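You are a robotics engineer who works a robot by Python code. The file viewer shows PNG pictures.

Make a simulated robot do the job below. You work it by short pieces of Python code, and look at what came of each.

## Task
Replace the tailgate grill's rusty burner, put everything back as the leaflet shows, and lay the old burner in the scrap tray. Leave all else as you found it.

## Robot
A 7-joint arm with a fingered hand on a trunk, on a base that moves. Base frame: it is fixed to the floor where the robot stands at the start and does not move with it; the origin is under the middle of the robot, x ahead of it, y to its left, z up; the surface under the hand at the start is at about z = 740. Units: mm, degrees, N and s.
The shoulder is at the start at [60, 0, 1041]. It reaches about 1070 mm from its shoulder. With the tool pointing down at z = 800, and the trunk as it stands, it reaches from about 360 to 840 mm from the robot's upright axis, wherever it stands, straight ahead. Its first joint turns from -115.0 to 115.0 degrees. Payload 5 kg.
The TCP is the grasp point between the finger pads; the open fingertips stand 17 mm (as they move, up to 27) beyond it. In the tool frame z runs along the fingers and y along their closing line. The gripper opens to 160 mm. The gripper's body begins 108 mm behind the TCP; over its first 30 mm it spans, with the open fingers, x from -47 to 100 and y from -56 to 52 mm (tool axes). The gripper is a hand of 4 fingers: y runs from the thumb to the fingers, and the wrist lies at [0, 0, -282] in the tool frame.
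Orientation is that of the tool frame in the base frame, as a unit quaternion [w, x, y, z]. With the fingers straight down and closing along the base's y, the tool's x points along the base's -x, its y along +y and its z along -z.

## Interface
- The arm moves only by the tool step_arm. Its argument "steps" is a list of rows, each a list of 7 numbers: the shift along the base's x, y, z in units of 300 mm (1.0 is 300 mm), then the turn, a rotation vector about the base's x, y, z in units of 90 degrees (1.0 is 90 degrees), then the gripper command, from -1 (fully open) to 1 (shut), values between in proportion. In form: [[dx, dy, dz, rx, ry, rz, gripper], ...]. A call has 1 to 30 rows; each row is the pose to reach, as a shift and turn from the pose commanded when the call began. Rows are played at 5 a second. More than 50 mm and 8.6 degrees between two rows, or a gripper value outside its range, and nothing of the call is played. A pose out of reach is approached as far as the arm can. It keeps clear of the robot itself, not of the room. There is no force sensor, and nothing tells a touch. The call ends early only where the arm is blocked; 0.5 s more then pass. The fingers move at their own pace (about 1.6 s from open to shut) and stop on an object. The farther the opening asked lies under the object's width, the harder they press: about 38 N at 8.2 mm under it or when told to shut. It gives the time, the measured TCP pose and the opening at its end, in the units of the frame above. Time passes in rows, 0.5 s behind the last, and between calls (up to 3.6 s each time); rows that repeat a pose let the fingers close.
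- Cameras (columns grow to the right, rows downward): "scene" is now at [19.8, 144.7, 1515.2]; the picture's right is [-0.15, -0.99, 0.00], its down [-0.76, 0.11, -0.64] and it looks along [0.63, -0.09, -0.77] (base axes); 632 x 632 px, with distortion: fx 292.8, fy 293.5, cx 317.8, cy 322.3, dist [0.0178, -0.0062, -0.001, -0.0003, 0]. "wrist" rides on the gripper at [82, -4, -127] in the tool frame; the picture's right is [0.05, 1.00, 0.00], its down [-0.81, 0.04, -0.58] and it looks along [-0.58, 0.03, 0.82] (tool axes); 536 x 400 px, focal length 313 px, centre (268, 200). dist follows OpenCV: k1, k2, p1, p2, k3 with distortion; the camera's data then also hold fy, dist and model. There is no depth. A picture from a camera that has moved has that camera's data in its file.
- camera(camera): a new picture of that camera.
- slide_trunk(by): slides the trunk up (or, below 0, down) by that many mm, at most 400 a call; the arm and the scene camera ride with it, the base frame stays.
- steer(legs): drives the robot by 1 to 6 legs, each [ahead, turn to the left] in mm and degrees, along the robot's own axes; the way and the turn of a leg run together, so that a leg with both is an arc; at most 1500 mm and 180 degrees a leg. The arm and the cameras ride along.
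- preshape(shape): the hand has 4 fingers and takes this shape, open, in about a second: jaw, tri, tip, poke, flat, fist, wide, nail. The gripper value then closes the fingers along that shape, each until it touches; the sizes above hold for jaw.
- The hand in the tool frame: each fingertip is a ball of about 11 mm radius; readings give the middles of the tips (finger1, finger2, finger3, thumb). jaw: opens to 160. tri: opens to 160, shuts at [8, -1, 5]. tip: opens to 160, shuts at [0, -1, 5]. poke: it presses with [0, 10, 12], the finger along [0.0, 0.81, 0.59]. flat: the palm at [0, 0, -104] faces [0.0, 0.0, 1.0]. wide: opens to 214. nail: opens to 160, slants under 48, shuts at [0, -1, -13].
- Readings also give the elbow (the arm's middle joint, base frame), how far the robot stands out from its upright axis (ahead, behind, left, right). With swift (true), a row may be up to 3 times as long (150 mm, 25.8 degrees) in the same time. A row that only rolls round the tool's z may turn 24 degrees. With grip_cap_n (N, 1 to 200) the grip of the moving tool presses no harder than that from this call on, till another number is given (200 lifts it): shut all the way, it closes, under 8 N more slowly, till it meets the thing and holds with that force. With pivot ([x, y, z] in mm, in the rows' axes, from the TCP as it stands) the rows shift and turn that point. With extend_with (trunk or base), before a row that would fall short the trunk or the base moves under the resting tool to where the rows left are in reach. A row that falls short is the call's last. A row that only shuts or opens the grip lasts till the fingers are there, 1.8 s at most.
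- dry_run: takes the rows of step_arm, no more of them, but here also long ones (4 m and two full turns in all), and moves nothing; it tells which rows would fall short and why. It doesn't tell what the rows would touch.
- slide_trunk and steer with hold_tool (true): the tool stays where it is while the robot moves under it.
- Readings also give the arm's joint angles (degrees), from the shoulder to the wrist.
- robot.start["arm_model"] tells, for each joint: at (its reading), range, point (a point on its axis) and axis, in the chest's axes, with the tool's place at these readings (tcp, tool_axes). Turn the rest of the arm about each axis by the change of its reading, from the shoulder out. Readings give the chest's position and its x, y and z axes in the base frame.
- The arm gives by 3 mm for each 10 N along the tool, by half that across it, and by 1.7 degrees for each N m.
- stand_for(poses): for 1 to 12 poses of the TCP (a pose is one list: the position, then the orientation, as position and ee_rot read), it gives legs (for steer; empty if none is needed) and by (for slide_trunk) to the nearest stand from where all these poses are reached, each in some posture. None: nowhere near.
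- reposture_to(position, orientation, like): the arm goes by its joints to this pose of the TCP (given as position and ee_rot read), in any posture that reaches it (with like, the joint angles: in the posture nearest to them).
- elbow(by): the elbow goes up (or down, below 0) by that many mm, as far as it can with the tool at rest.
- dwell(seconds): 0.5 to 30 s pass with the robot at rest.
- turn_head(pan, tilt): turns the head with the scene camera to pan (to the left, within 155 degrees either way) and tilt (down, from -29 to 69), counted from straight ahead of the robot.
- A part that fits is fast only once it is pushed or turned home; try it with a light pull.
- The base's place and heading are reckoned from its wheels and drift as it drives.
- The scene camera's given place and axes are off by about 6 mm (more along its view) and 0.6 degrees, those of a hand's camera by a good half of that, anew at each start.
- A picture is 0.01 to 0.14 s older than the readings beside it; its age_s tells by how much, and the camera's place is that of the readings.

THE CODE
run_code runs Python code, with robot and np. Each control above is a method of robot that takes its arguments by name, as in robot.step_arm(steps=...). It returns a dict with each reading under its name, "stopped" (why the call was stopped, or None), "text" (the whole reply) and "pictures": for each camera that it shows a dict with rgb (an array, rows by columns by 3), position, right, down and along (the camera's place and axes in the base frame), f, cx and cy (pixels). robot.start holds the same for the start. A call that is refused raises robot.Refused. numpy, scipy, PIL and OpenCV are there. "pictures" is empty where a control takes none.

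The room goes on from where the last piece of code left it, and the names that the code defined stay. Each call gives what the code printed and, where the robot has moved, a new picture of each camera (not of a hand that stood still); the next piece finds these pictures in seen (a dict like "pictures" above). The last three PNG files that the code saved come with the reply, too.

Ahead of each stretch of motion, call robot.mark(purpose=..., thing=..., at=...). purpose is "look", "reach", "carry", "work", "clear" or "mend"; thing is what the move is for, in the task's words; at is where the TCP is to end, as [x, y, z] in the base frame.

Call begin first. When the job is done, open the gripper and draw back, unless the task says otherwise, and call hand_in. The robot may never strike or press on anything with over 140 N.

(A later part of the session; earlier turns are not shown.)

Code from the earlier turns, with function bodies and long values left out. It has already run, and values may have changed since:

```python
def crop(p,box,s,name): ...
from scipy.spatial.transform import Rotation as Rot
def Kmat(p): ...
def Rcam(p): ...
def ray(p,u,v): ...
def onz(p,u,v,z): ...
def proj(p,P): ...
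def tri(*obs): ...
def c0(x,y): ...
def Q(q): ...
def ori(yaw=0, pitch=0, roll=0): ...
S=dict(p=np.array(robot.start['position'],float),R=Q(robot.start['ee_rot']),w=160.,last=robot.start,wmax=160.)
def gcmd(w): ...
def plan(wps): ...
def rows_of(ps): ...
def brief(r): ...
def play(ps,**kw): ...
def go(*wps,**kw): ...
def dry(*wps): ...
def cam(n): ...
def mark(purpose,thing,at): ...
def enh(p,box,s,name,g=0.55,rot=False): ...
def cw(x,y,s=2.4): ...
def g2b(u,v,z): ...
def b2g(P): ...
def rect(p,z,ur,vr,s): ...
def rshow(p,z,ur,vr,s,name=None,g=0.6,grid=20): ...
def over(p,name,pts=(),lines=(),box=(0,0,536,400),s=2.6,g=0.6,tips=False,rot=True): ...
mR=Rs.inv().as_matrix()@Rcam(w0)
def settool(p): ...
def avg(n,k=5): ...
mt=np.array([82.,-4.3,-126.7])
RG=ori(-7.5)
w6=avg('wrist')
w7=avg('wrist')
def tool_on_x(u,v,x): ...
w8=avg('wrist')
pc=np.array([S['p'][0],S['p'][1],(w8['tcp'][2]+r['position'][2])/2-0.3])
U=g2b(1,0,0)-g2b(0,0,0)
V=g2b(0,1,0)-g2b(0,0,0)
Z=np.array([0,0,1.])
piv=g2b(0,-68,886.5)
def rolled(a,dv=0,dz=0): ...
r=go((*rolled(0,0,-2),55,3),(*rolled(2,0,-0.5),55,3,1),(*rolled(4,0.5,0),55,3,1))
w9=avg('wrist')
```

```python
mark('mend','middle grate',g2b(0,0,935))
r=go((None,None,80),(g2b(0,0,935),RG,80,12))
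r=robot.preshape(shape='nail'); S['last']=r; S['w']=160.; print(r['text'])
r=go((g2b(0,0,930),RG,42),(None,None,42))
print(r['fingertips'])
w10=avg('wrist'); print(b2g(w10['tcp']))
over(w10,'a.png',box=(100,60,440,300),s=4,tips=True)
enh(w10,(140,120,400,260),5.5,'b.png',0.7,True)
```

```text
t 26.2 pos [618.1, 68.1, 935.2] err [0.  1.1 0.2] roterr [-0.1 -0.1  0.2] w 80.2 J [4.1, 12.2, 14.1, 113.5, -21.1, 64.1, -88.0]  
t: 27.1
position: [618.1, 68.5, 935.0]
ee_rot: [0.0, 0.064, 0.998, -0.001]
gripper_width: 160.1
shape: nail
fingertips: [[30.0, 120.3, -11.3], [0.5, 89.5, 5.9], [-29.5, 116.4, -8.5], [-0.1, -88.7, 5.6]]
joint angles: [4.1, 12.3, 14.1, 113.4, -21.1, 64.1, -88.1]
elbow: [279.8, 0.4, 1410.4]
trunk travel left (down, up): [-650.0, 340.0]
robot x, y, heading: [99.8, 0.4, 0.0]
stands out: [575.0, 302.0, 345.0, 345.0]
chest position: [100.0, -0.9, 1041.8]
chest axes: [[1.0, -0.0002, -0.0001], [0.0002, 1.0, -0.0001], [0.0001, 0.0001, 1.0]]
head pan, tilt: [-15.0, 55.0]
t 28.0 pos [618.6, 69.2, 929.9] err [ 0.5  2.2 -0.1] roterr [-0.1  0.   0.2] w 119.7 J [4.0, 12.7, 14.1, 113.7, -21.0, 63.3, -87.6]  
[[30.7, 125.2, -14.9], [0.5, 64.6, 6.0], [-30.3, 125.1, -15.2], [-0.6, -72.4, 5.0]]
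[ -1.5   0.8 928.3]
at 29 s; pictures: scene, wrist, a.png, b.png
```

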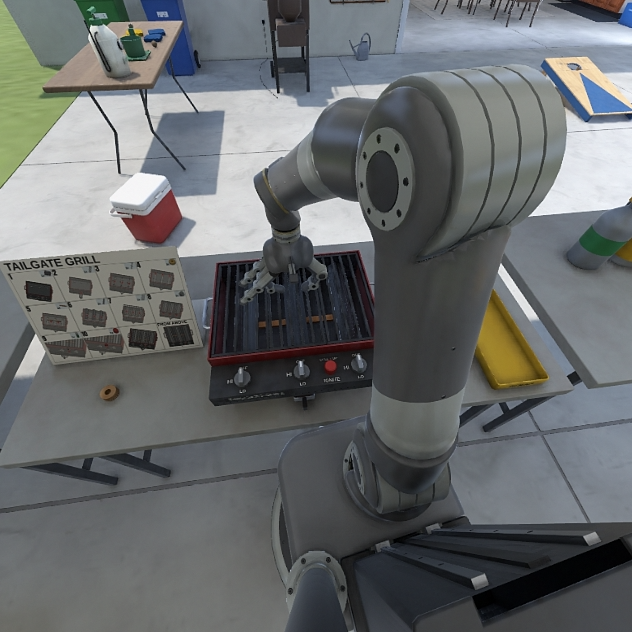

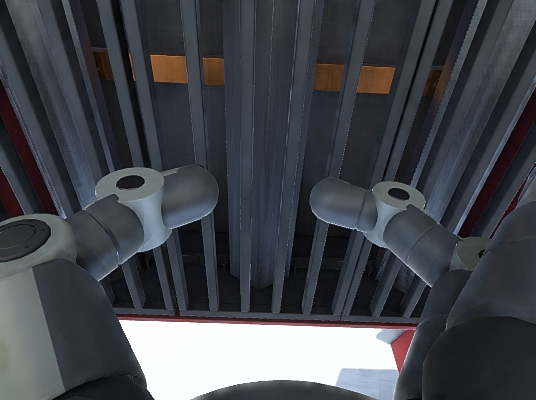

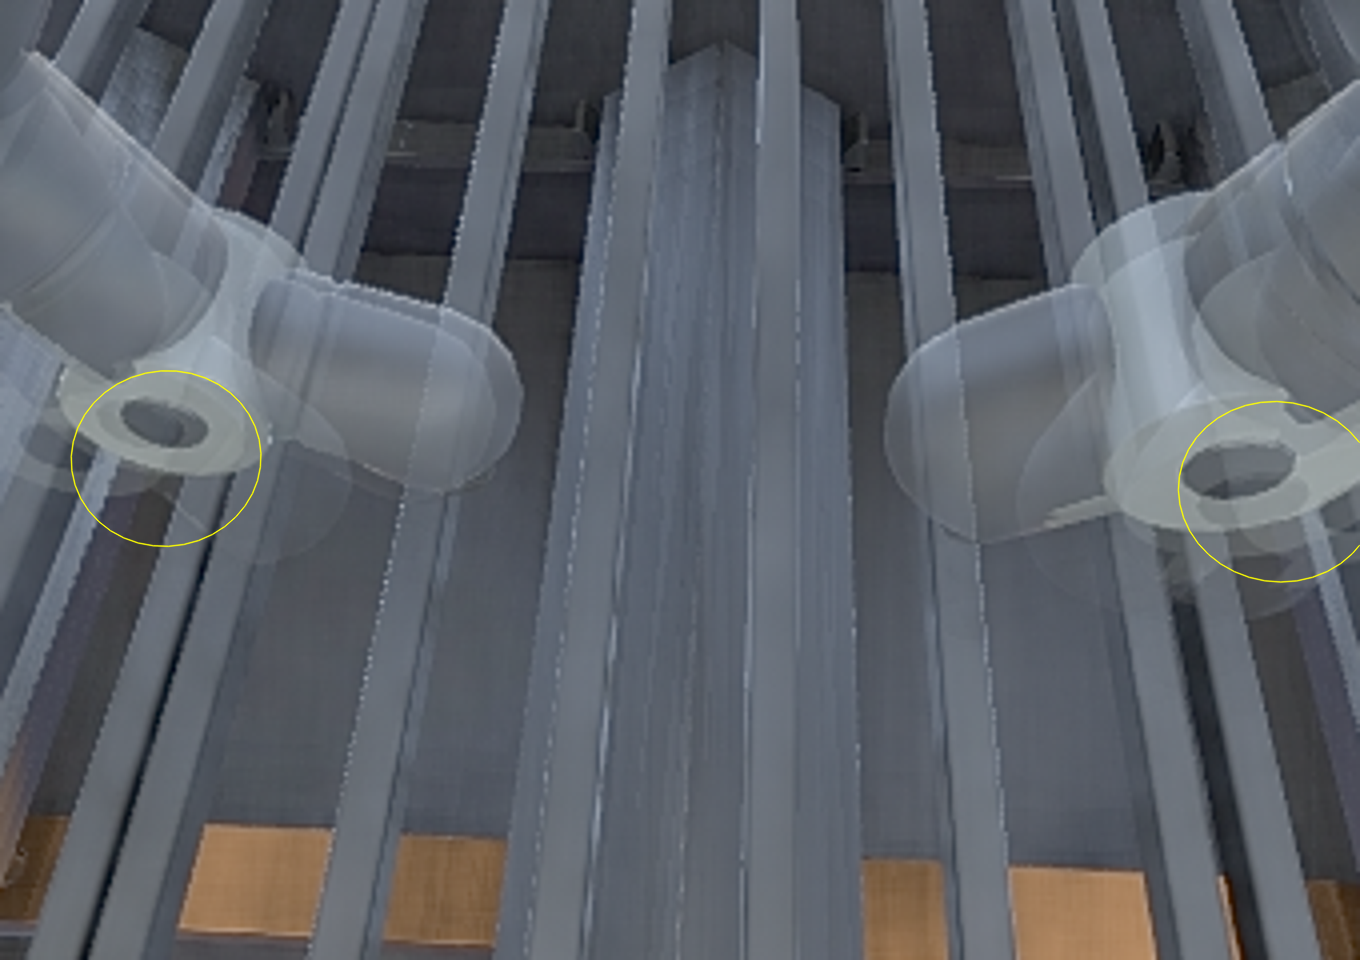

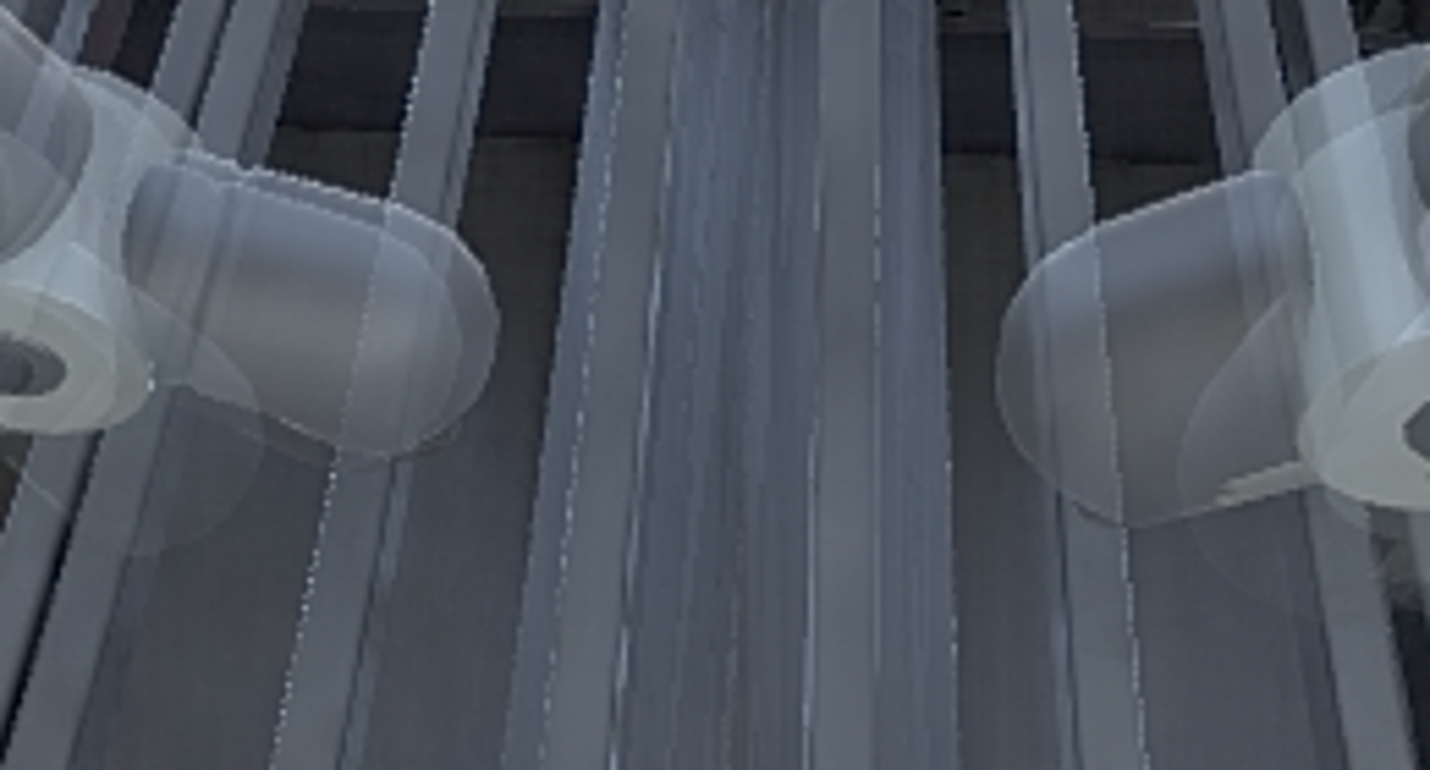

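```python
def rd():
    r=robot.dwell(seconds=0.5); S['last']=r; brief(r); print(r['fingertips']); return r
r=rd()
w10=avg('wrist'); print(b2g(w10['tcp']))
over(w10,'a.png',box=(100,100,440,300),s=4.2,tips=True)
enh(w10,(140,140,400,260),5.5,'b.png',0.8,True)
s10=avg('scene'); enh(s10,(230,240,350,330),9,'c.png',0.6)
print(tool_on_x(399,194,11.5),tool_on_x(130,182,13))
```

```text
t 29.9 pos [618.5, 69.2, 930.0] err [0.4 2.2 0. ] roterr [-0.1  0.   0.2] w 37.3 J [4.0, 12.7, 14.1, 113.7, -21.0, 63.3, -87.6]  
[[30.0, 119.5, -10.7], [0.2, 25.5, -14.5], [-29.9, 123.6, -15.0], [-0.5, -34.5, -12.8]]
[ -1.5   0.8 928.1]
[ 11.5  53.6 -19. ] [ 13.  -56.1 -20.4]
at 30 s; pictures: scene, wrist, a.png, b.png, c.png
```

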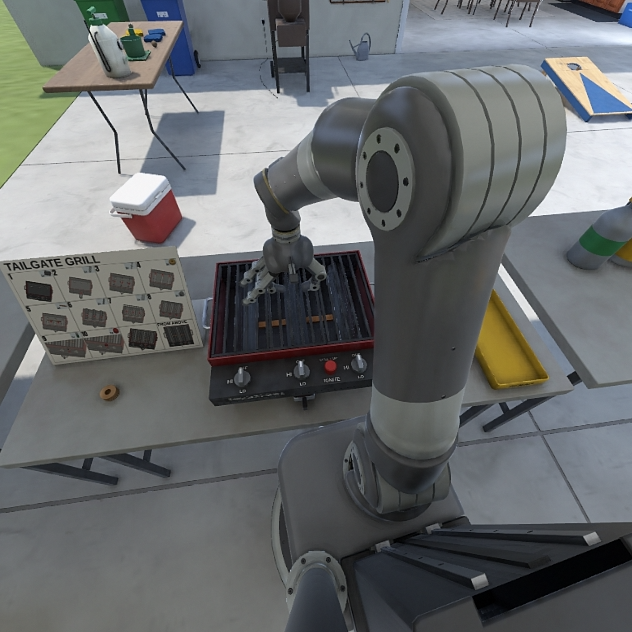

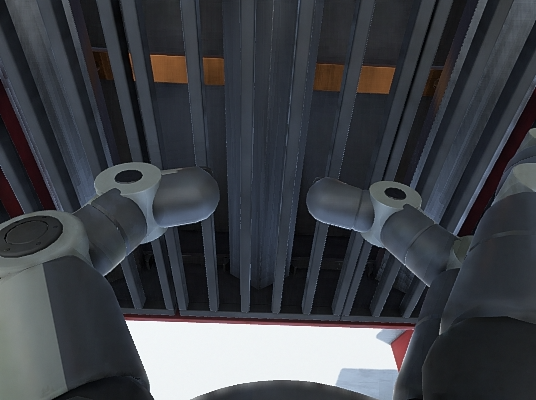

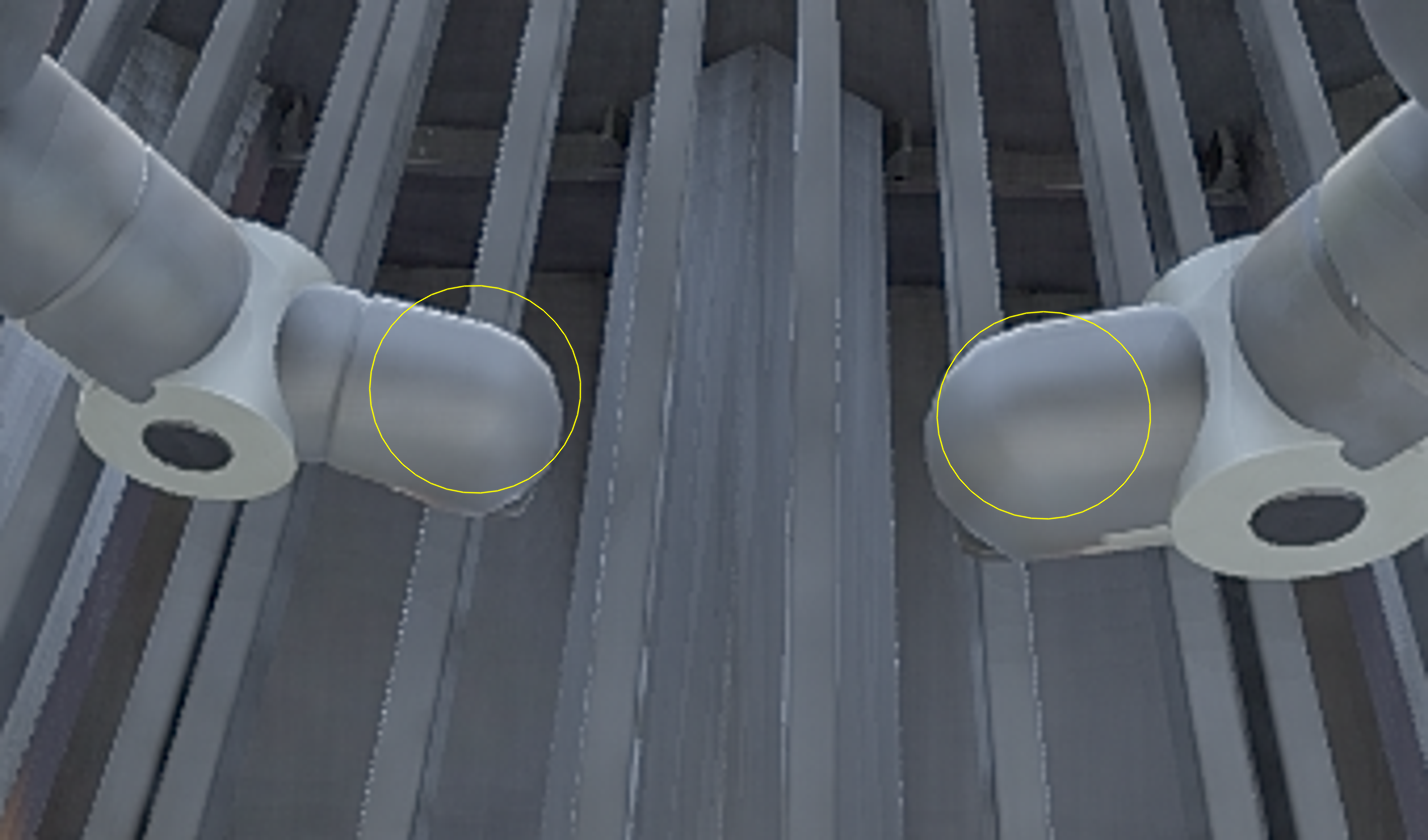

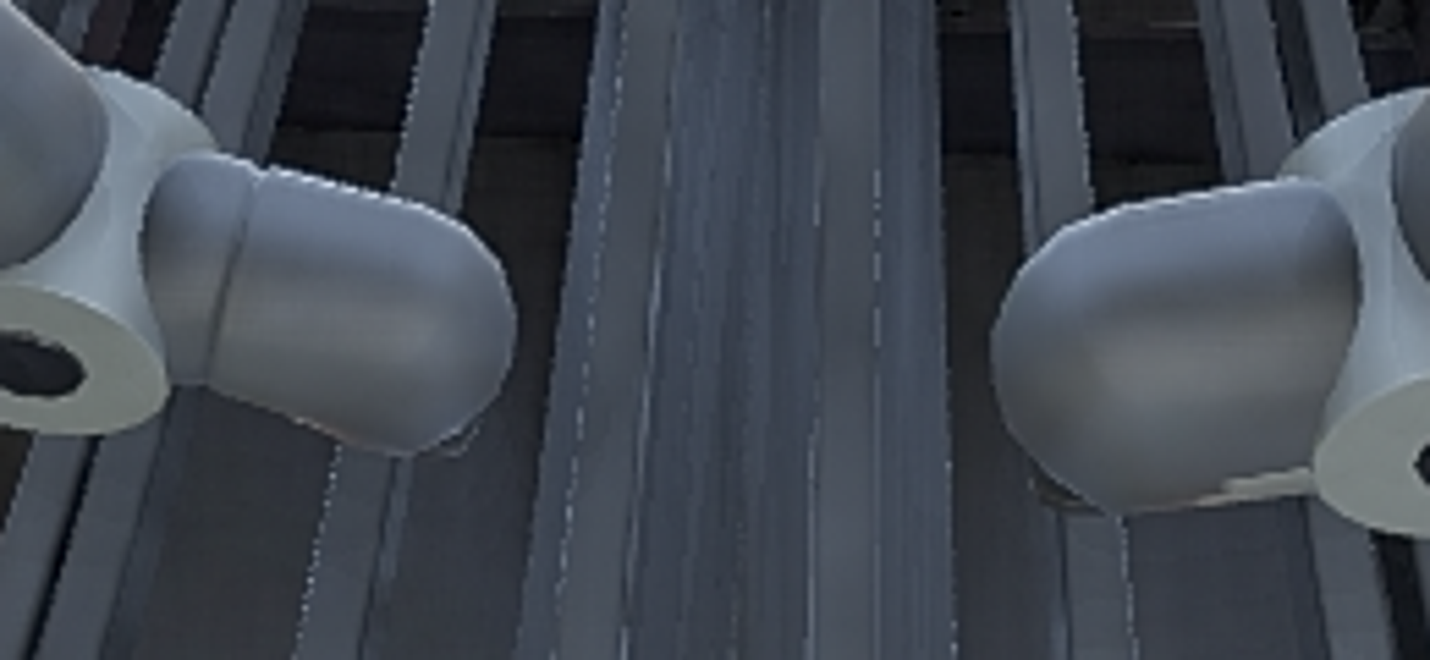

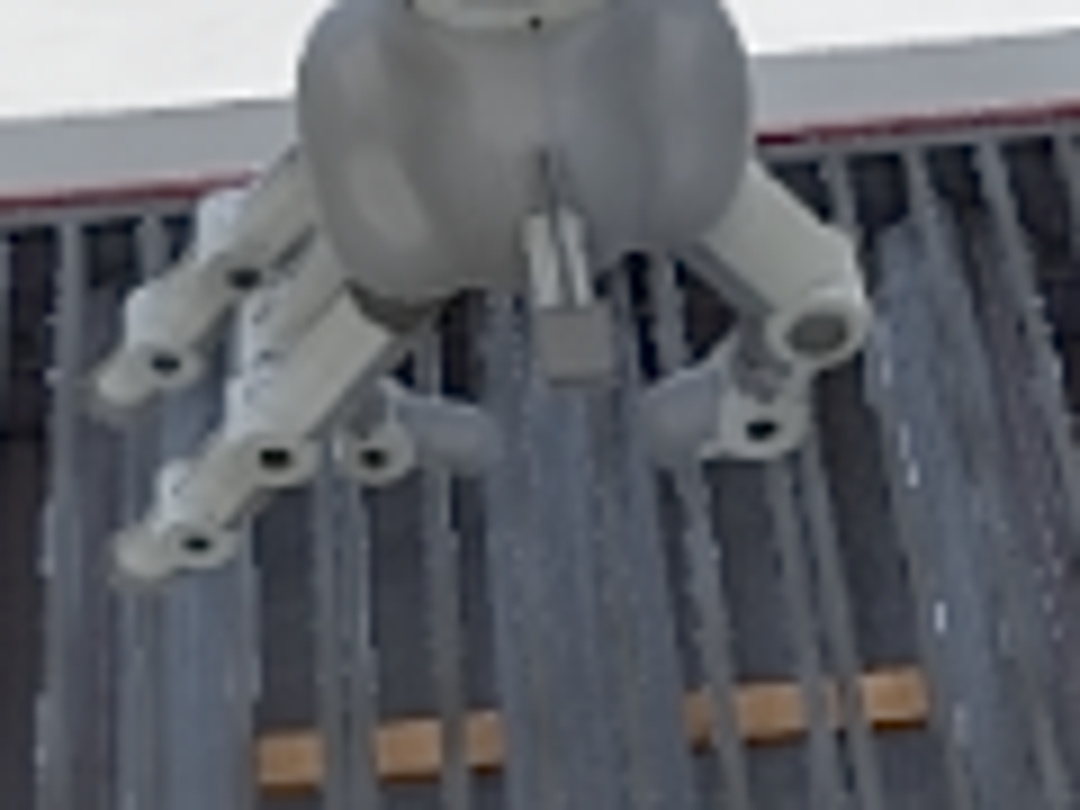

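```python
for x in (4,6,8): print(tool_on_x(210,169.1,x),tool_on_x(315.5,178.2,x))
mark('reach','middle grate',g2b(0.5,0.5,893))
r=go((g2b(0.5,0.5,905),RG,33,12),(g2b(0.5,0.5,892),RG,33,4))
print(r['fingertips'])
w11=avg('wrist'); print(b2g(w11['tcp']))
over(w11,'a.png',box=(100,100,440,300),s=4.2,tips=False)
```

```text
[  4.  -29.1   8. ] [ 4.  22.5  3.4]
[  6.  -28.5   4.6] [ 6.  21.8  0.1]
[  8.  -27.9   1.1] [ 8.  21.1 -3.2]
t 31.6 pos [618.8, 68.6, 894.2] err [0.1 1.2 2.2] roterr [-0.2 -0.1  0.2] w 31.8 J [3.5, 15.9, 13.8, 115.5, -20.6, 57.4, -84.7]  
[[30.2, 123.6, -15.3], [-0.6, 27.5, -12.4], [-29.9, 123.6, -15.0], [-0.3, -28.0, -15.6]]
[  1.1  -0.1 893.4]
at 32 s; pictures: scene, wrist, a.png
```

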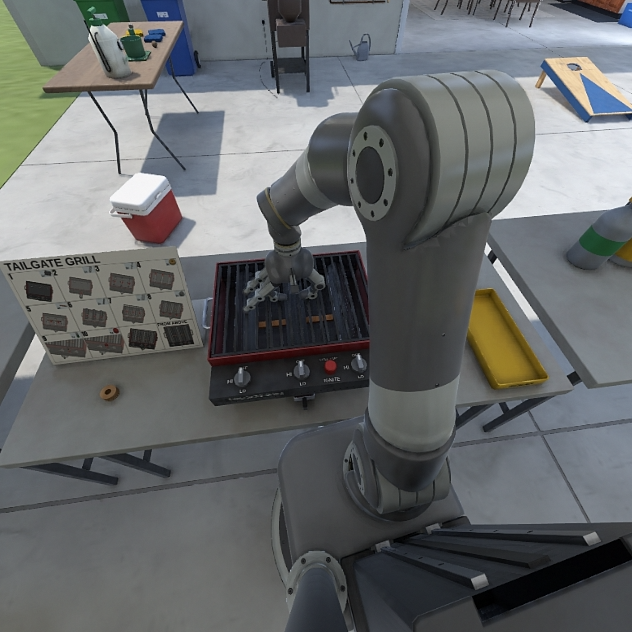

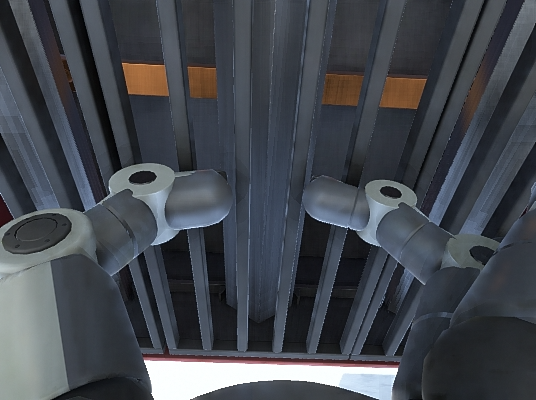

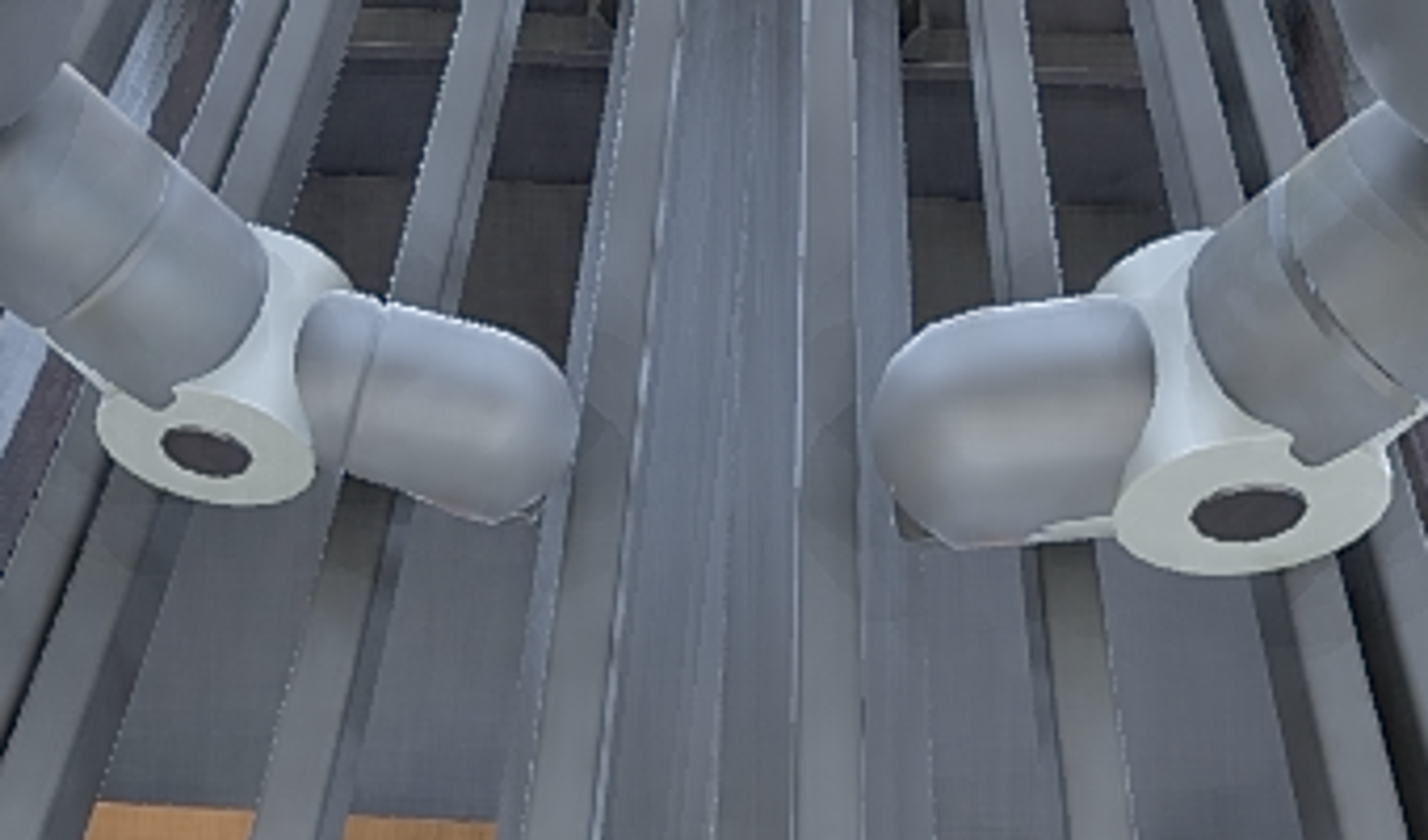

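```python
r=go((None,None,0),(None,None,0),(None,None,0),(None,None,0))
print(r['fingertips'])
w12=avg('wrist'); 
over(w12,'a.png',box=(100,100,440,300),s=4.2,tips=False)
mark('carry','middle grate',g2b(0.5,0.5,915))
r=go((g2b(0.5,0.5,900),RG,0,3),(g2b(0.5,0.5,912),RG,0,6))
print(r['fingertips'])
w13=avg('wrist'); 
over(w13,'b.png',box=(60,0,480,400),s=3)
```

```text
t 33.1 pos [619.1, 69.1, 895.0] err [0.4 1.7 3. ] roterr [ 0.8 -0.2  0.2] w 24.7 J [4.2, 15.8, 14.1, 115.6, -19.2, 57.0, -85.8]  
[[29.9, 119.3, -10.9], [0.7, 23.1, -11.4], [-30.3, 120.0, -10.0], [-0.2, -26.3, -13.8]]
t 34.6 pos [619.1, 69.1, 910.7] err [ 0.4  1.7 -1.3] roterr [-0.1  0.   0. ] w 1.3 J [3.9, 14.4, 14.0, 114.5, -20.7, 60.3, -86.3]  
[[29.5, 124.0, -12.6], [0.1, 9.7, -11.9], [-30.2, 123.0, -14.0], [-0.3, -16.0, -14.4]]
at 35 s; pictures: scene, wrist, a.png, b.png
```

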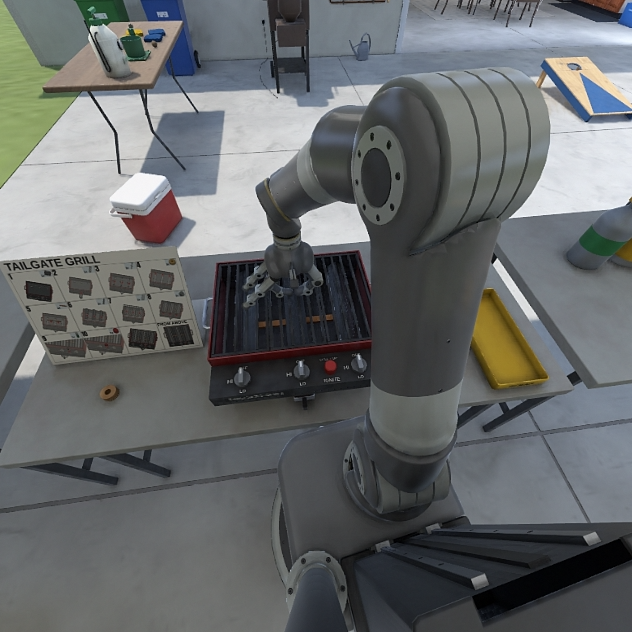

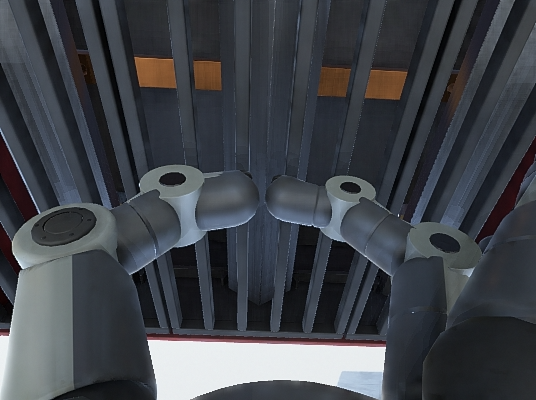

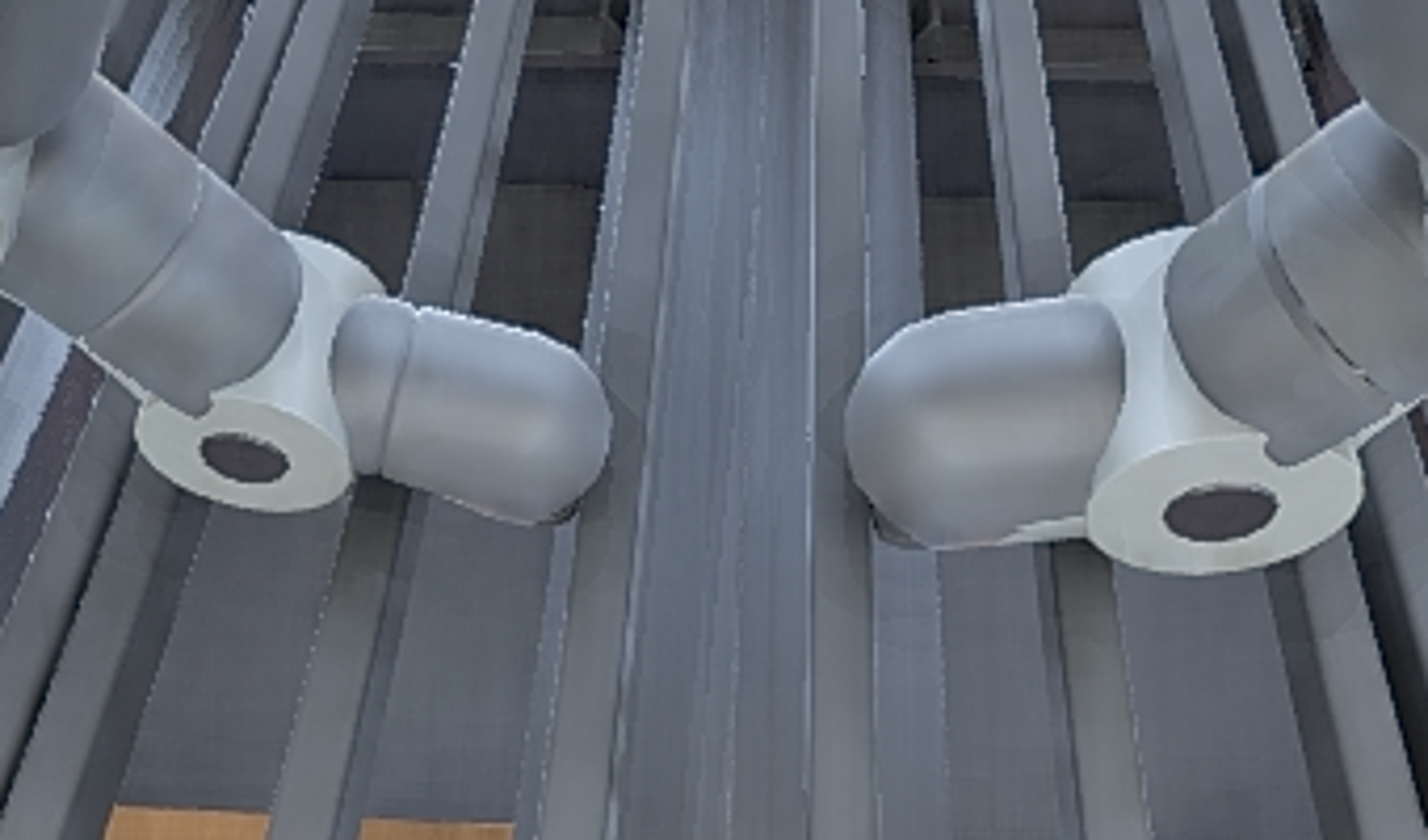

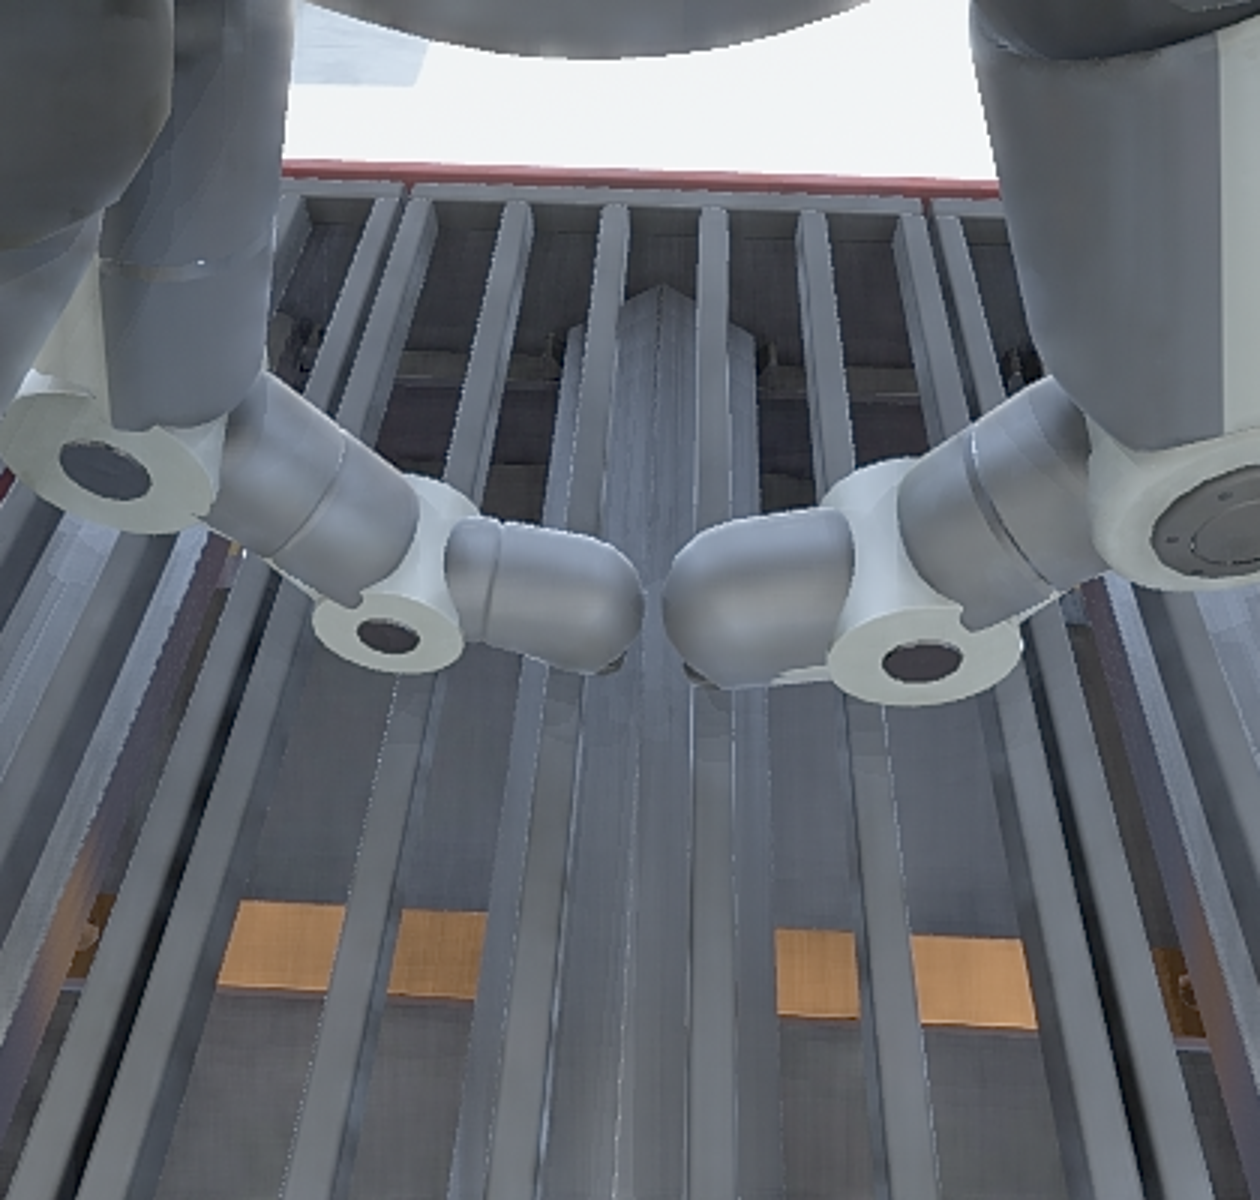

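```python
mark('mend','middle grate',g2b(0.5,0.3,894))
RG1=ori(-7.5,0,0.6)
r=go((g2b(0.5,0.3,908),RG1,33),(g2b(0.5,0.3,902),RG1,33,2),(g2b(0.5,0.3,897),RG1,31,2),(g2b(0.5,0.3,894.6),RG1,26.5,1.2))
print(r['fingertips'])
w14=avg('wrist'); print(b2g(w14['tcp']))
over(w14,'a.png',box=(100,100,440,300),s=4.2,tips=False)
rshow(w14,896,(-40,40),(-70,70),10,'b.png',grid=10)
```

```text
t 36.9 pos [620.2, 69.1, 894.0] err [ 1.6  1.9 -0.6] roterr [ 0.1 -0.1 -0.1] w 22.7 J [4.3, 15.6, 14.0, 115.8, -19.4, 57.1, -85.8]  
[[29.9, 118.5, -9.4], [0.4, 17.8, -14.0], [-30.0, 120.8, -11.0], [-0.2, -24.9, -15.1]]
[  1.   -0.1 894. ]
at 37 s; pictures: scene, wrist, a.png, b.png
```

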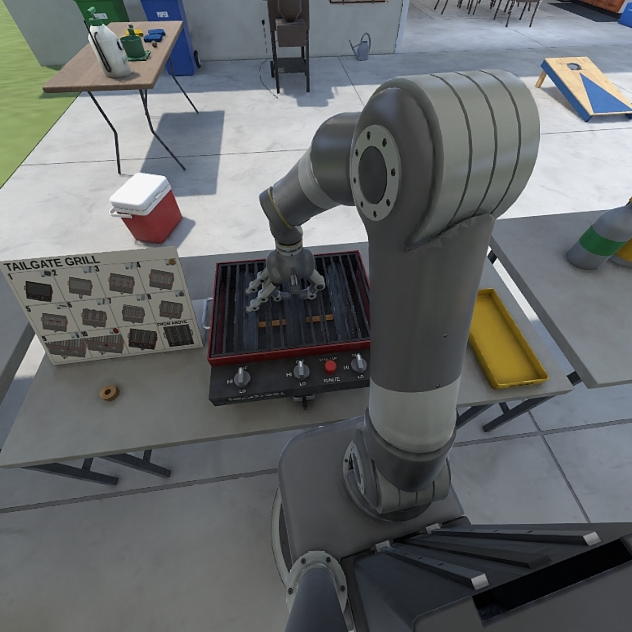

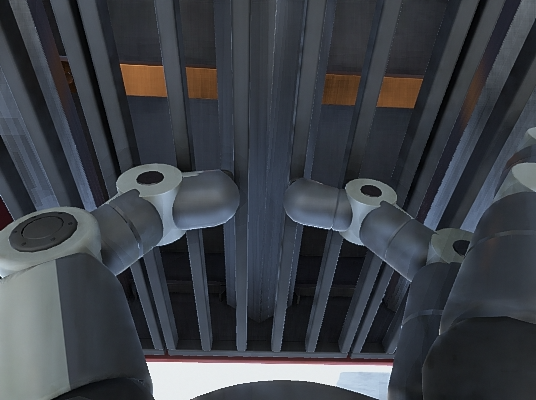

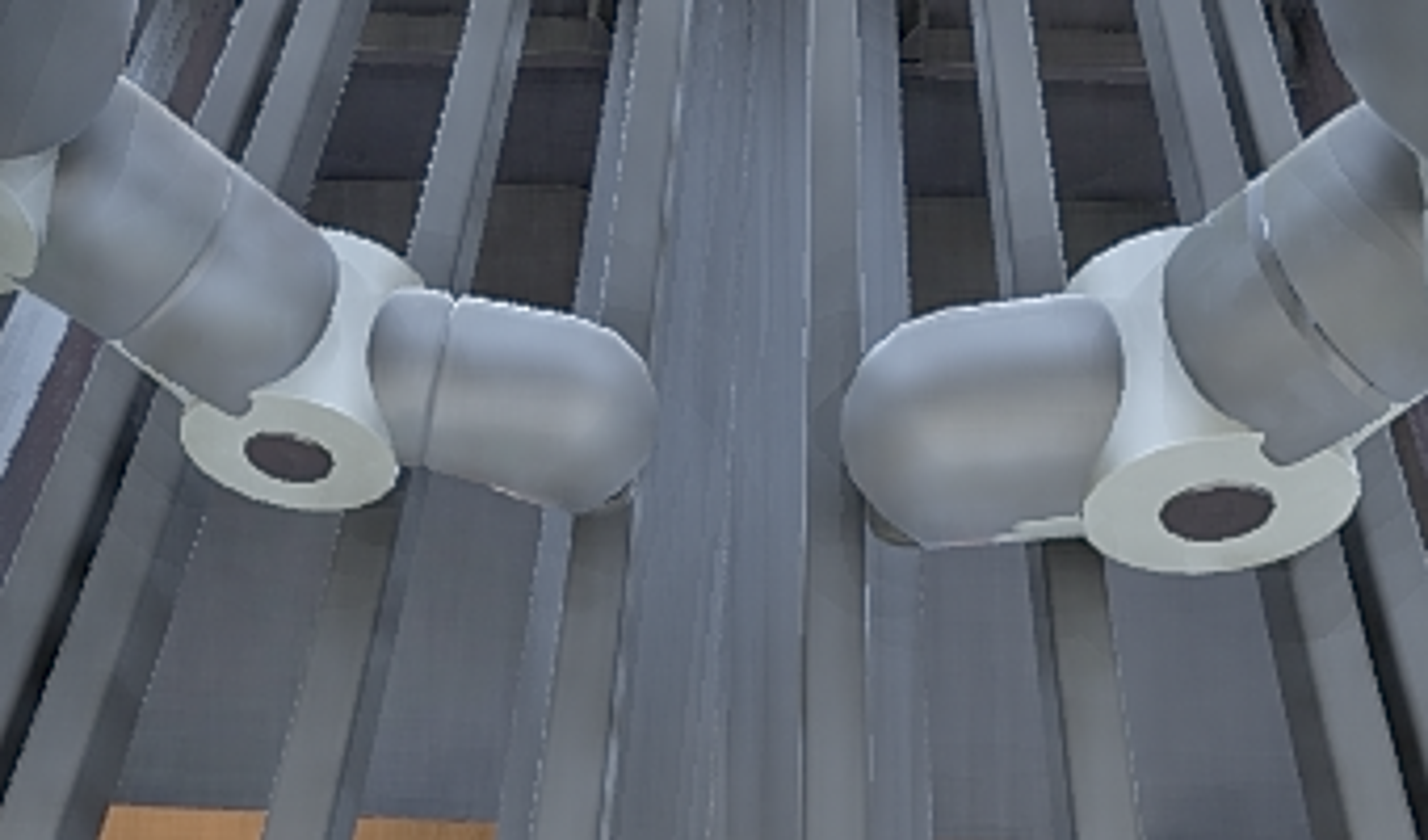

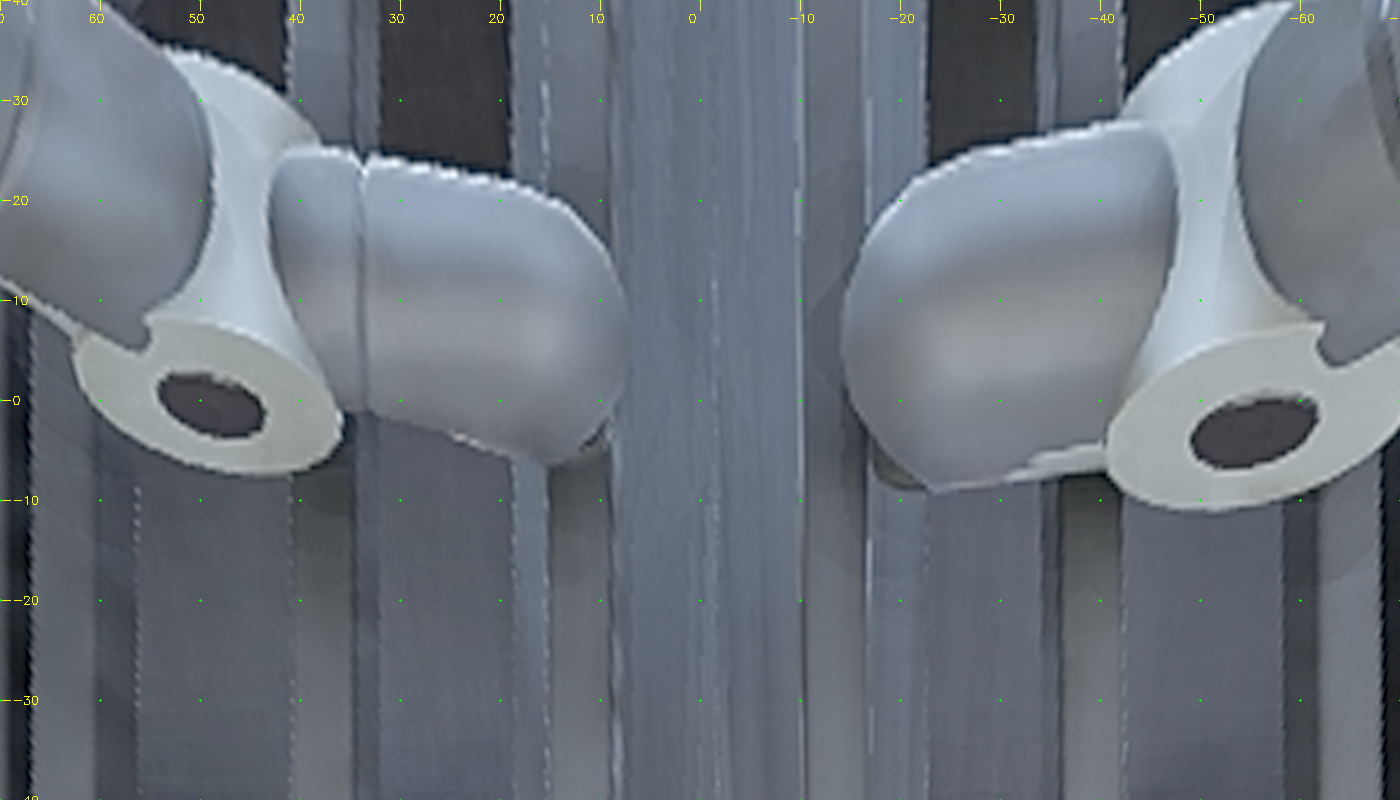

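```python
mark('reach','left grate',g2b(0,138.5,893))
r=go((g2b(0.5,0.3,900),RG,40,3),(g2b(0,20,915),RG,40,20),(g2b(0,138.5,915),RG,40,40),(g2b(0,138.5,904),RG,40,6))
print(r['fingertips'])
w15=avg('wrist'); print(b2g(w15['tcp']))
rshow(w15,896,(-50,170),(50,240),6,'b.png',grid=10)
```

```text
t 39.2 pos [634.8, 204.8, 904.0] err [-1.4  0.5  0. ] roterr [-0.1  0.   0. ] w 39.8 J [-9.0, 22.2, 17.5, 104.9, -25.4, 63.5, -69.7]  
[[30.0, 125.6, -15.1], [0.6, 31.2, -12.4], [-29.8, 122.3, -12.8], [-0.3, -33.5, -13.8]]
[ -0.4 137.9 903.6]
at 39 s; pictures: scene, wrist, b.png
```

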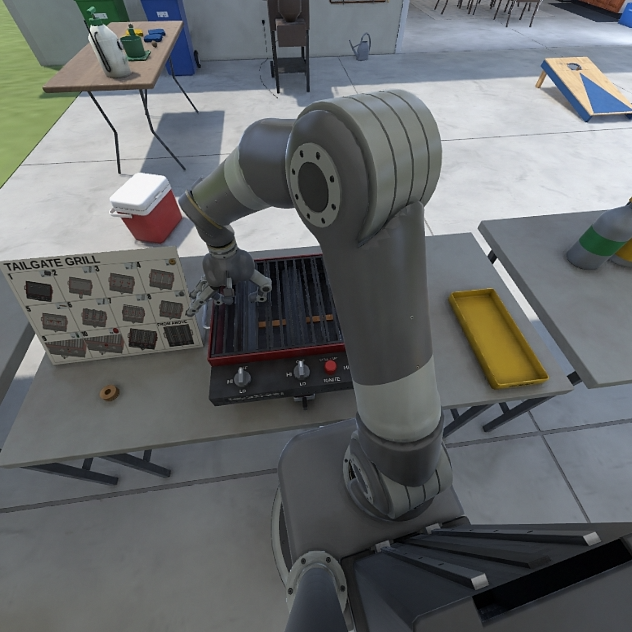

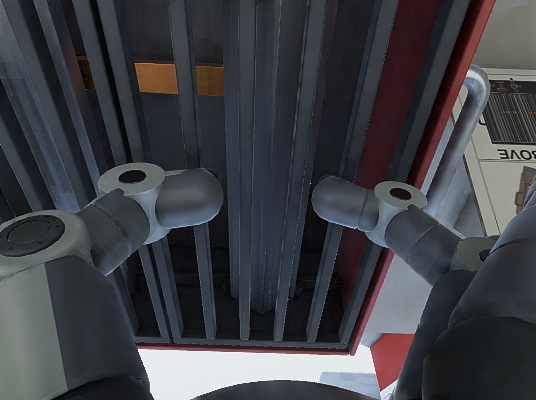

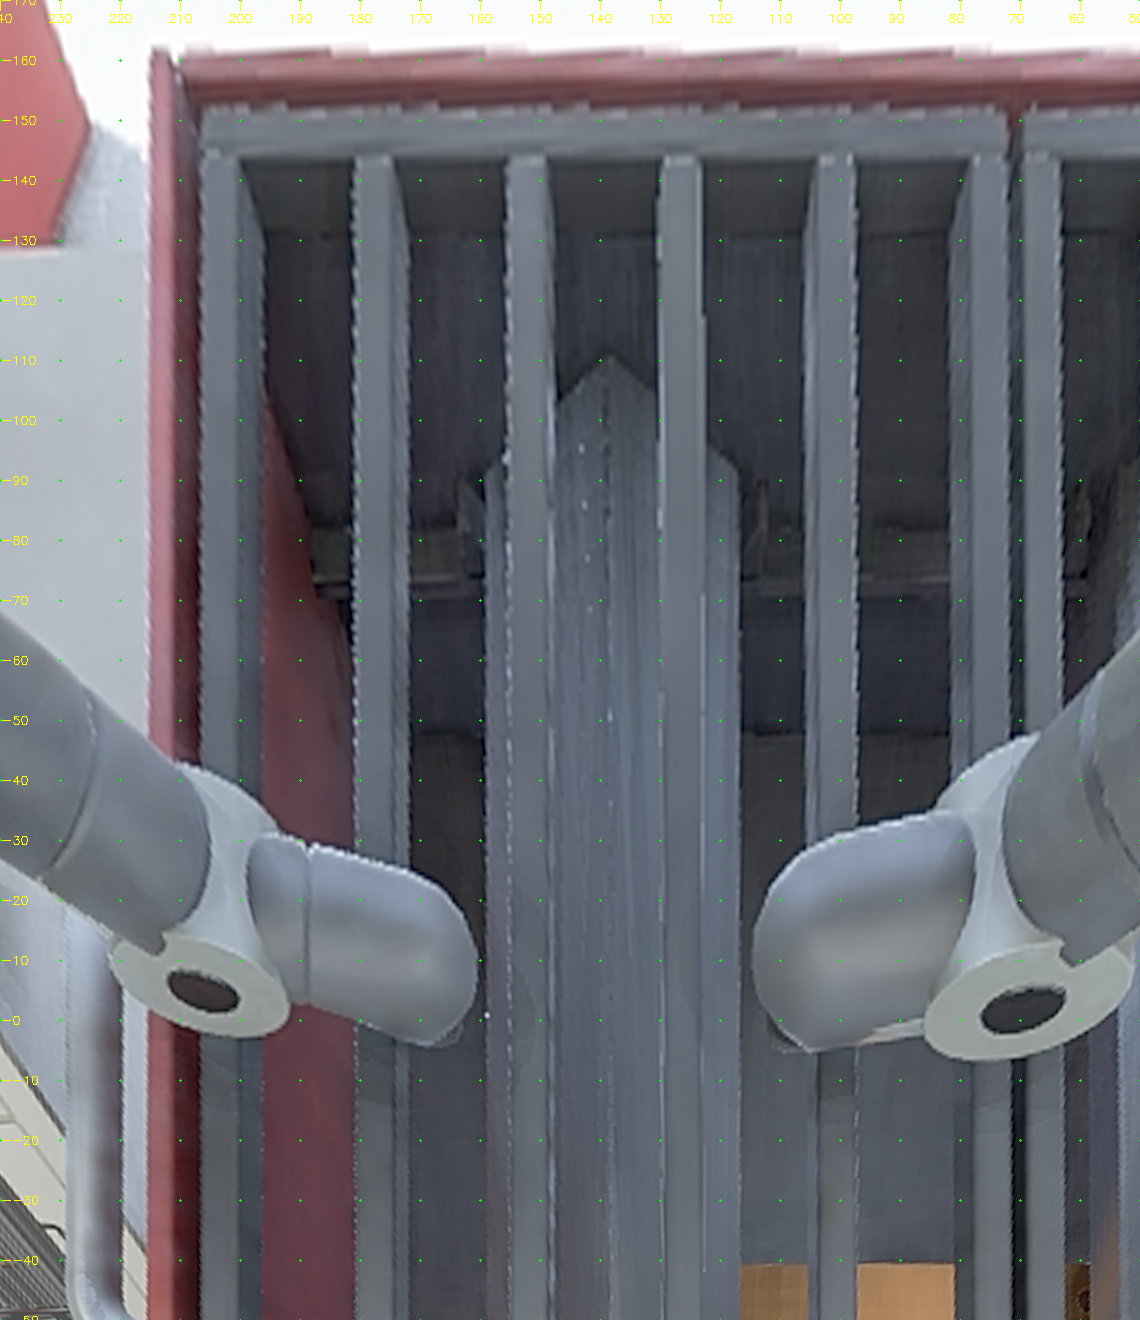

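```python
r=go((g2b(-1,140.3,895.5),RG,38,3),(g2b(-1,140.3,894.5),RG,31,1),(g2b(-1,140.3,892.8),RG,27,1))
print(r['fingertips'])
w16=avg('wrist'); print(b2g(w16['tcp']))
rshow(w16,896,(-40,40),(70,210),10,'b.png',grid=10)
```

```text
t 41.0 pos [636.1, 207.8, 893.1] err [0.7 1.6 0.3] roterr [-0.1 -0.1  0.2] w 26.6 J [-9.4, 23.2, 17.4, 105.2, -25.4, 61.9, -68.5]  
[[30.2, 105.7, -1.1], [0.2, 21.4, -13.3], [-29.7, 106.9, -0.5], [-0.1, -25.2, -13.3]]
[ -0.6 141.2 893.2]
at 41 s; pictures: scene, wrist, b.png
```

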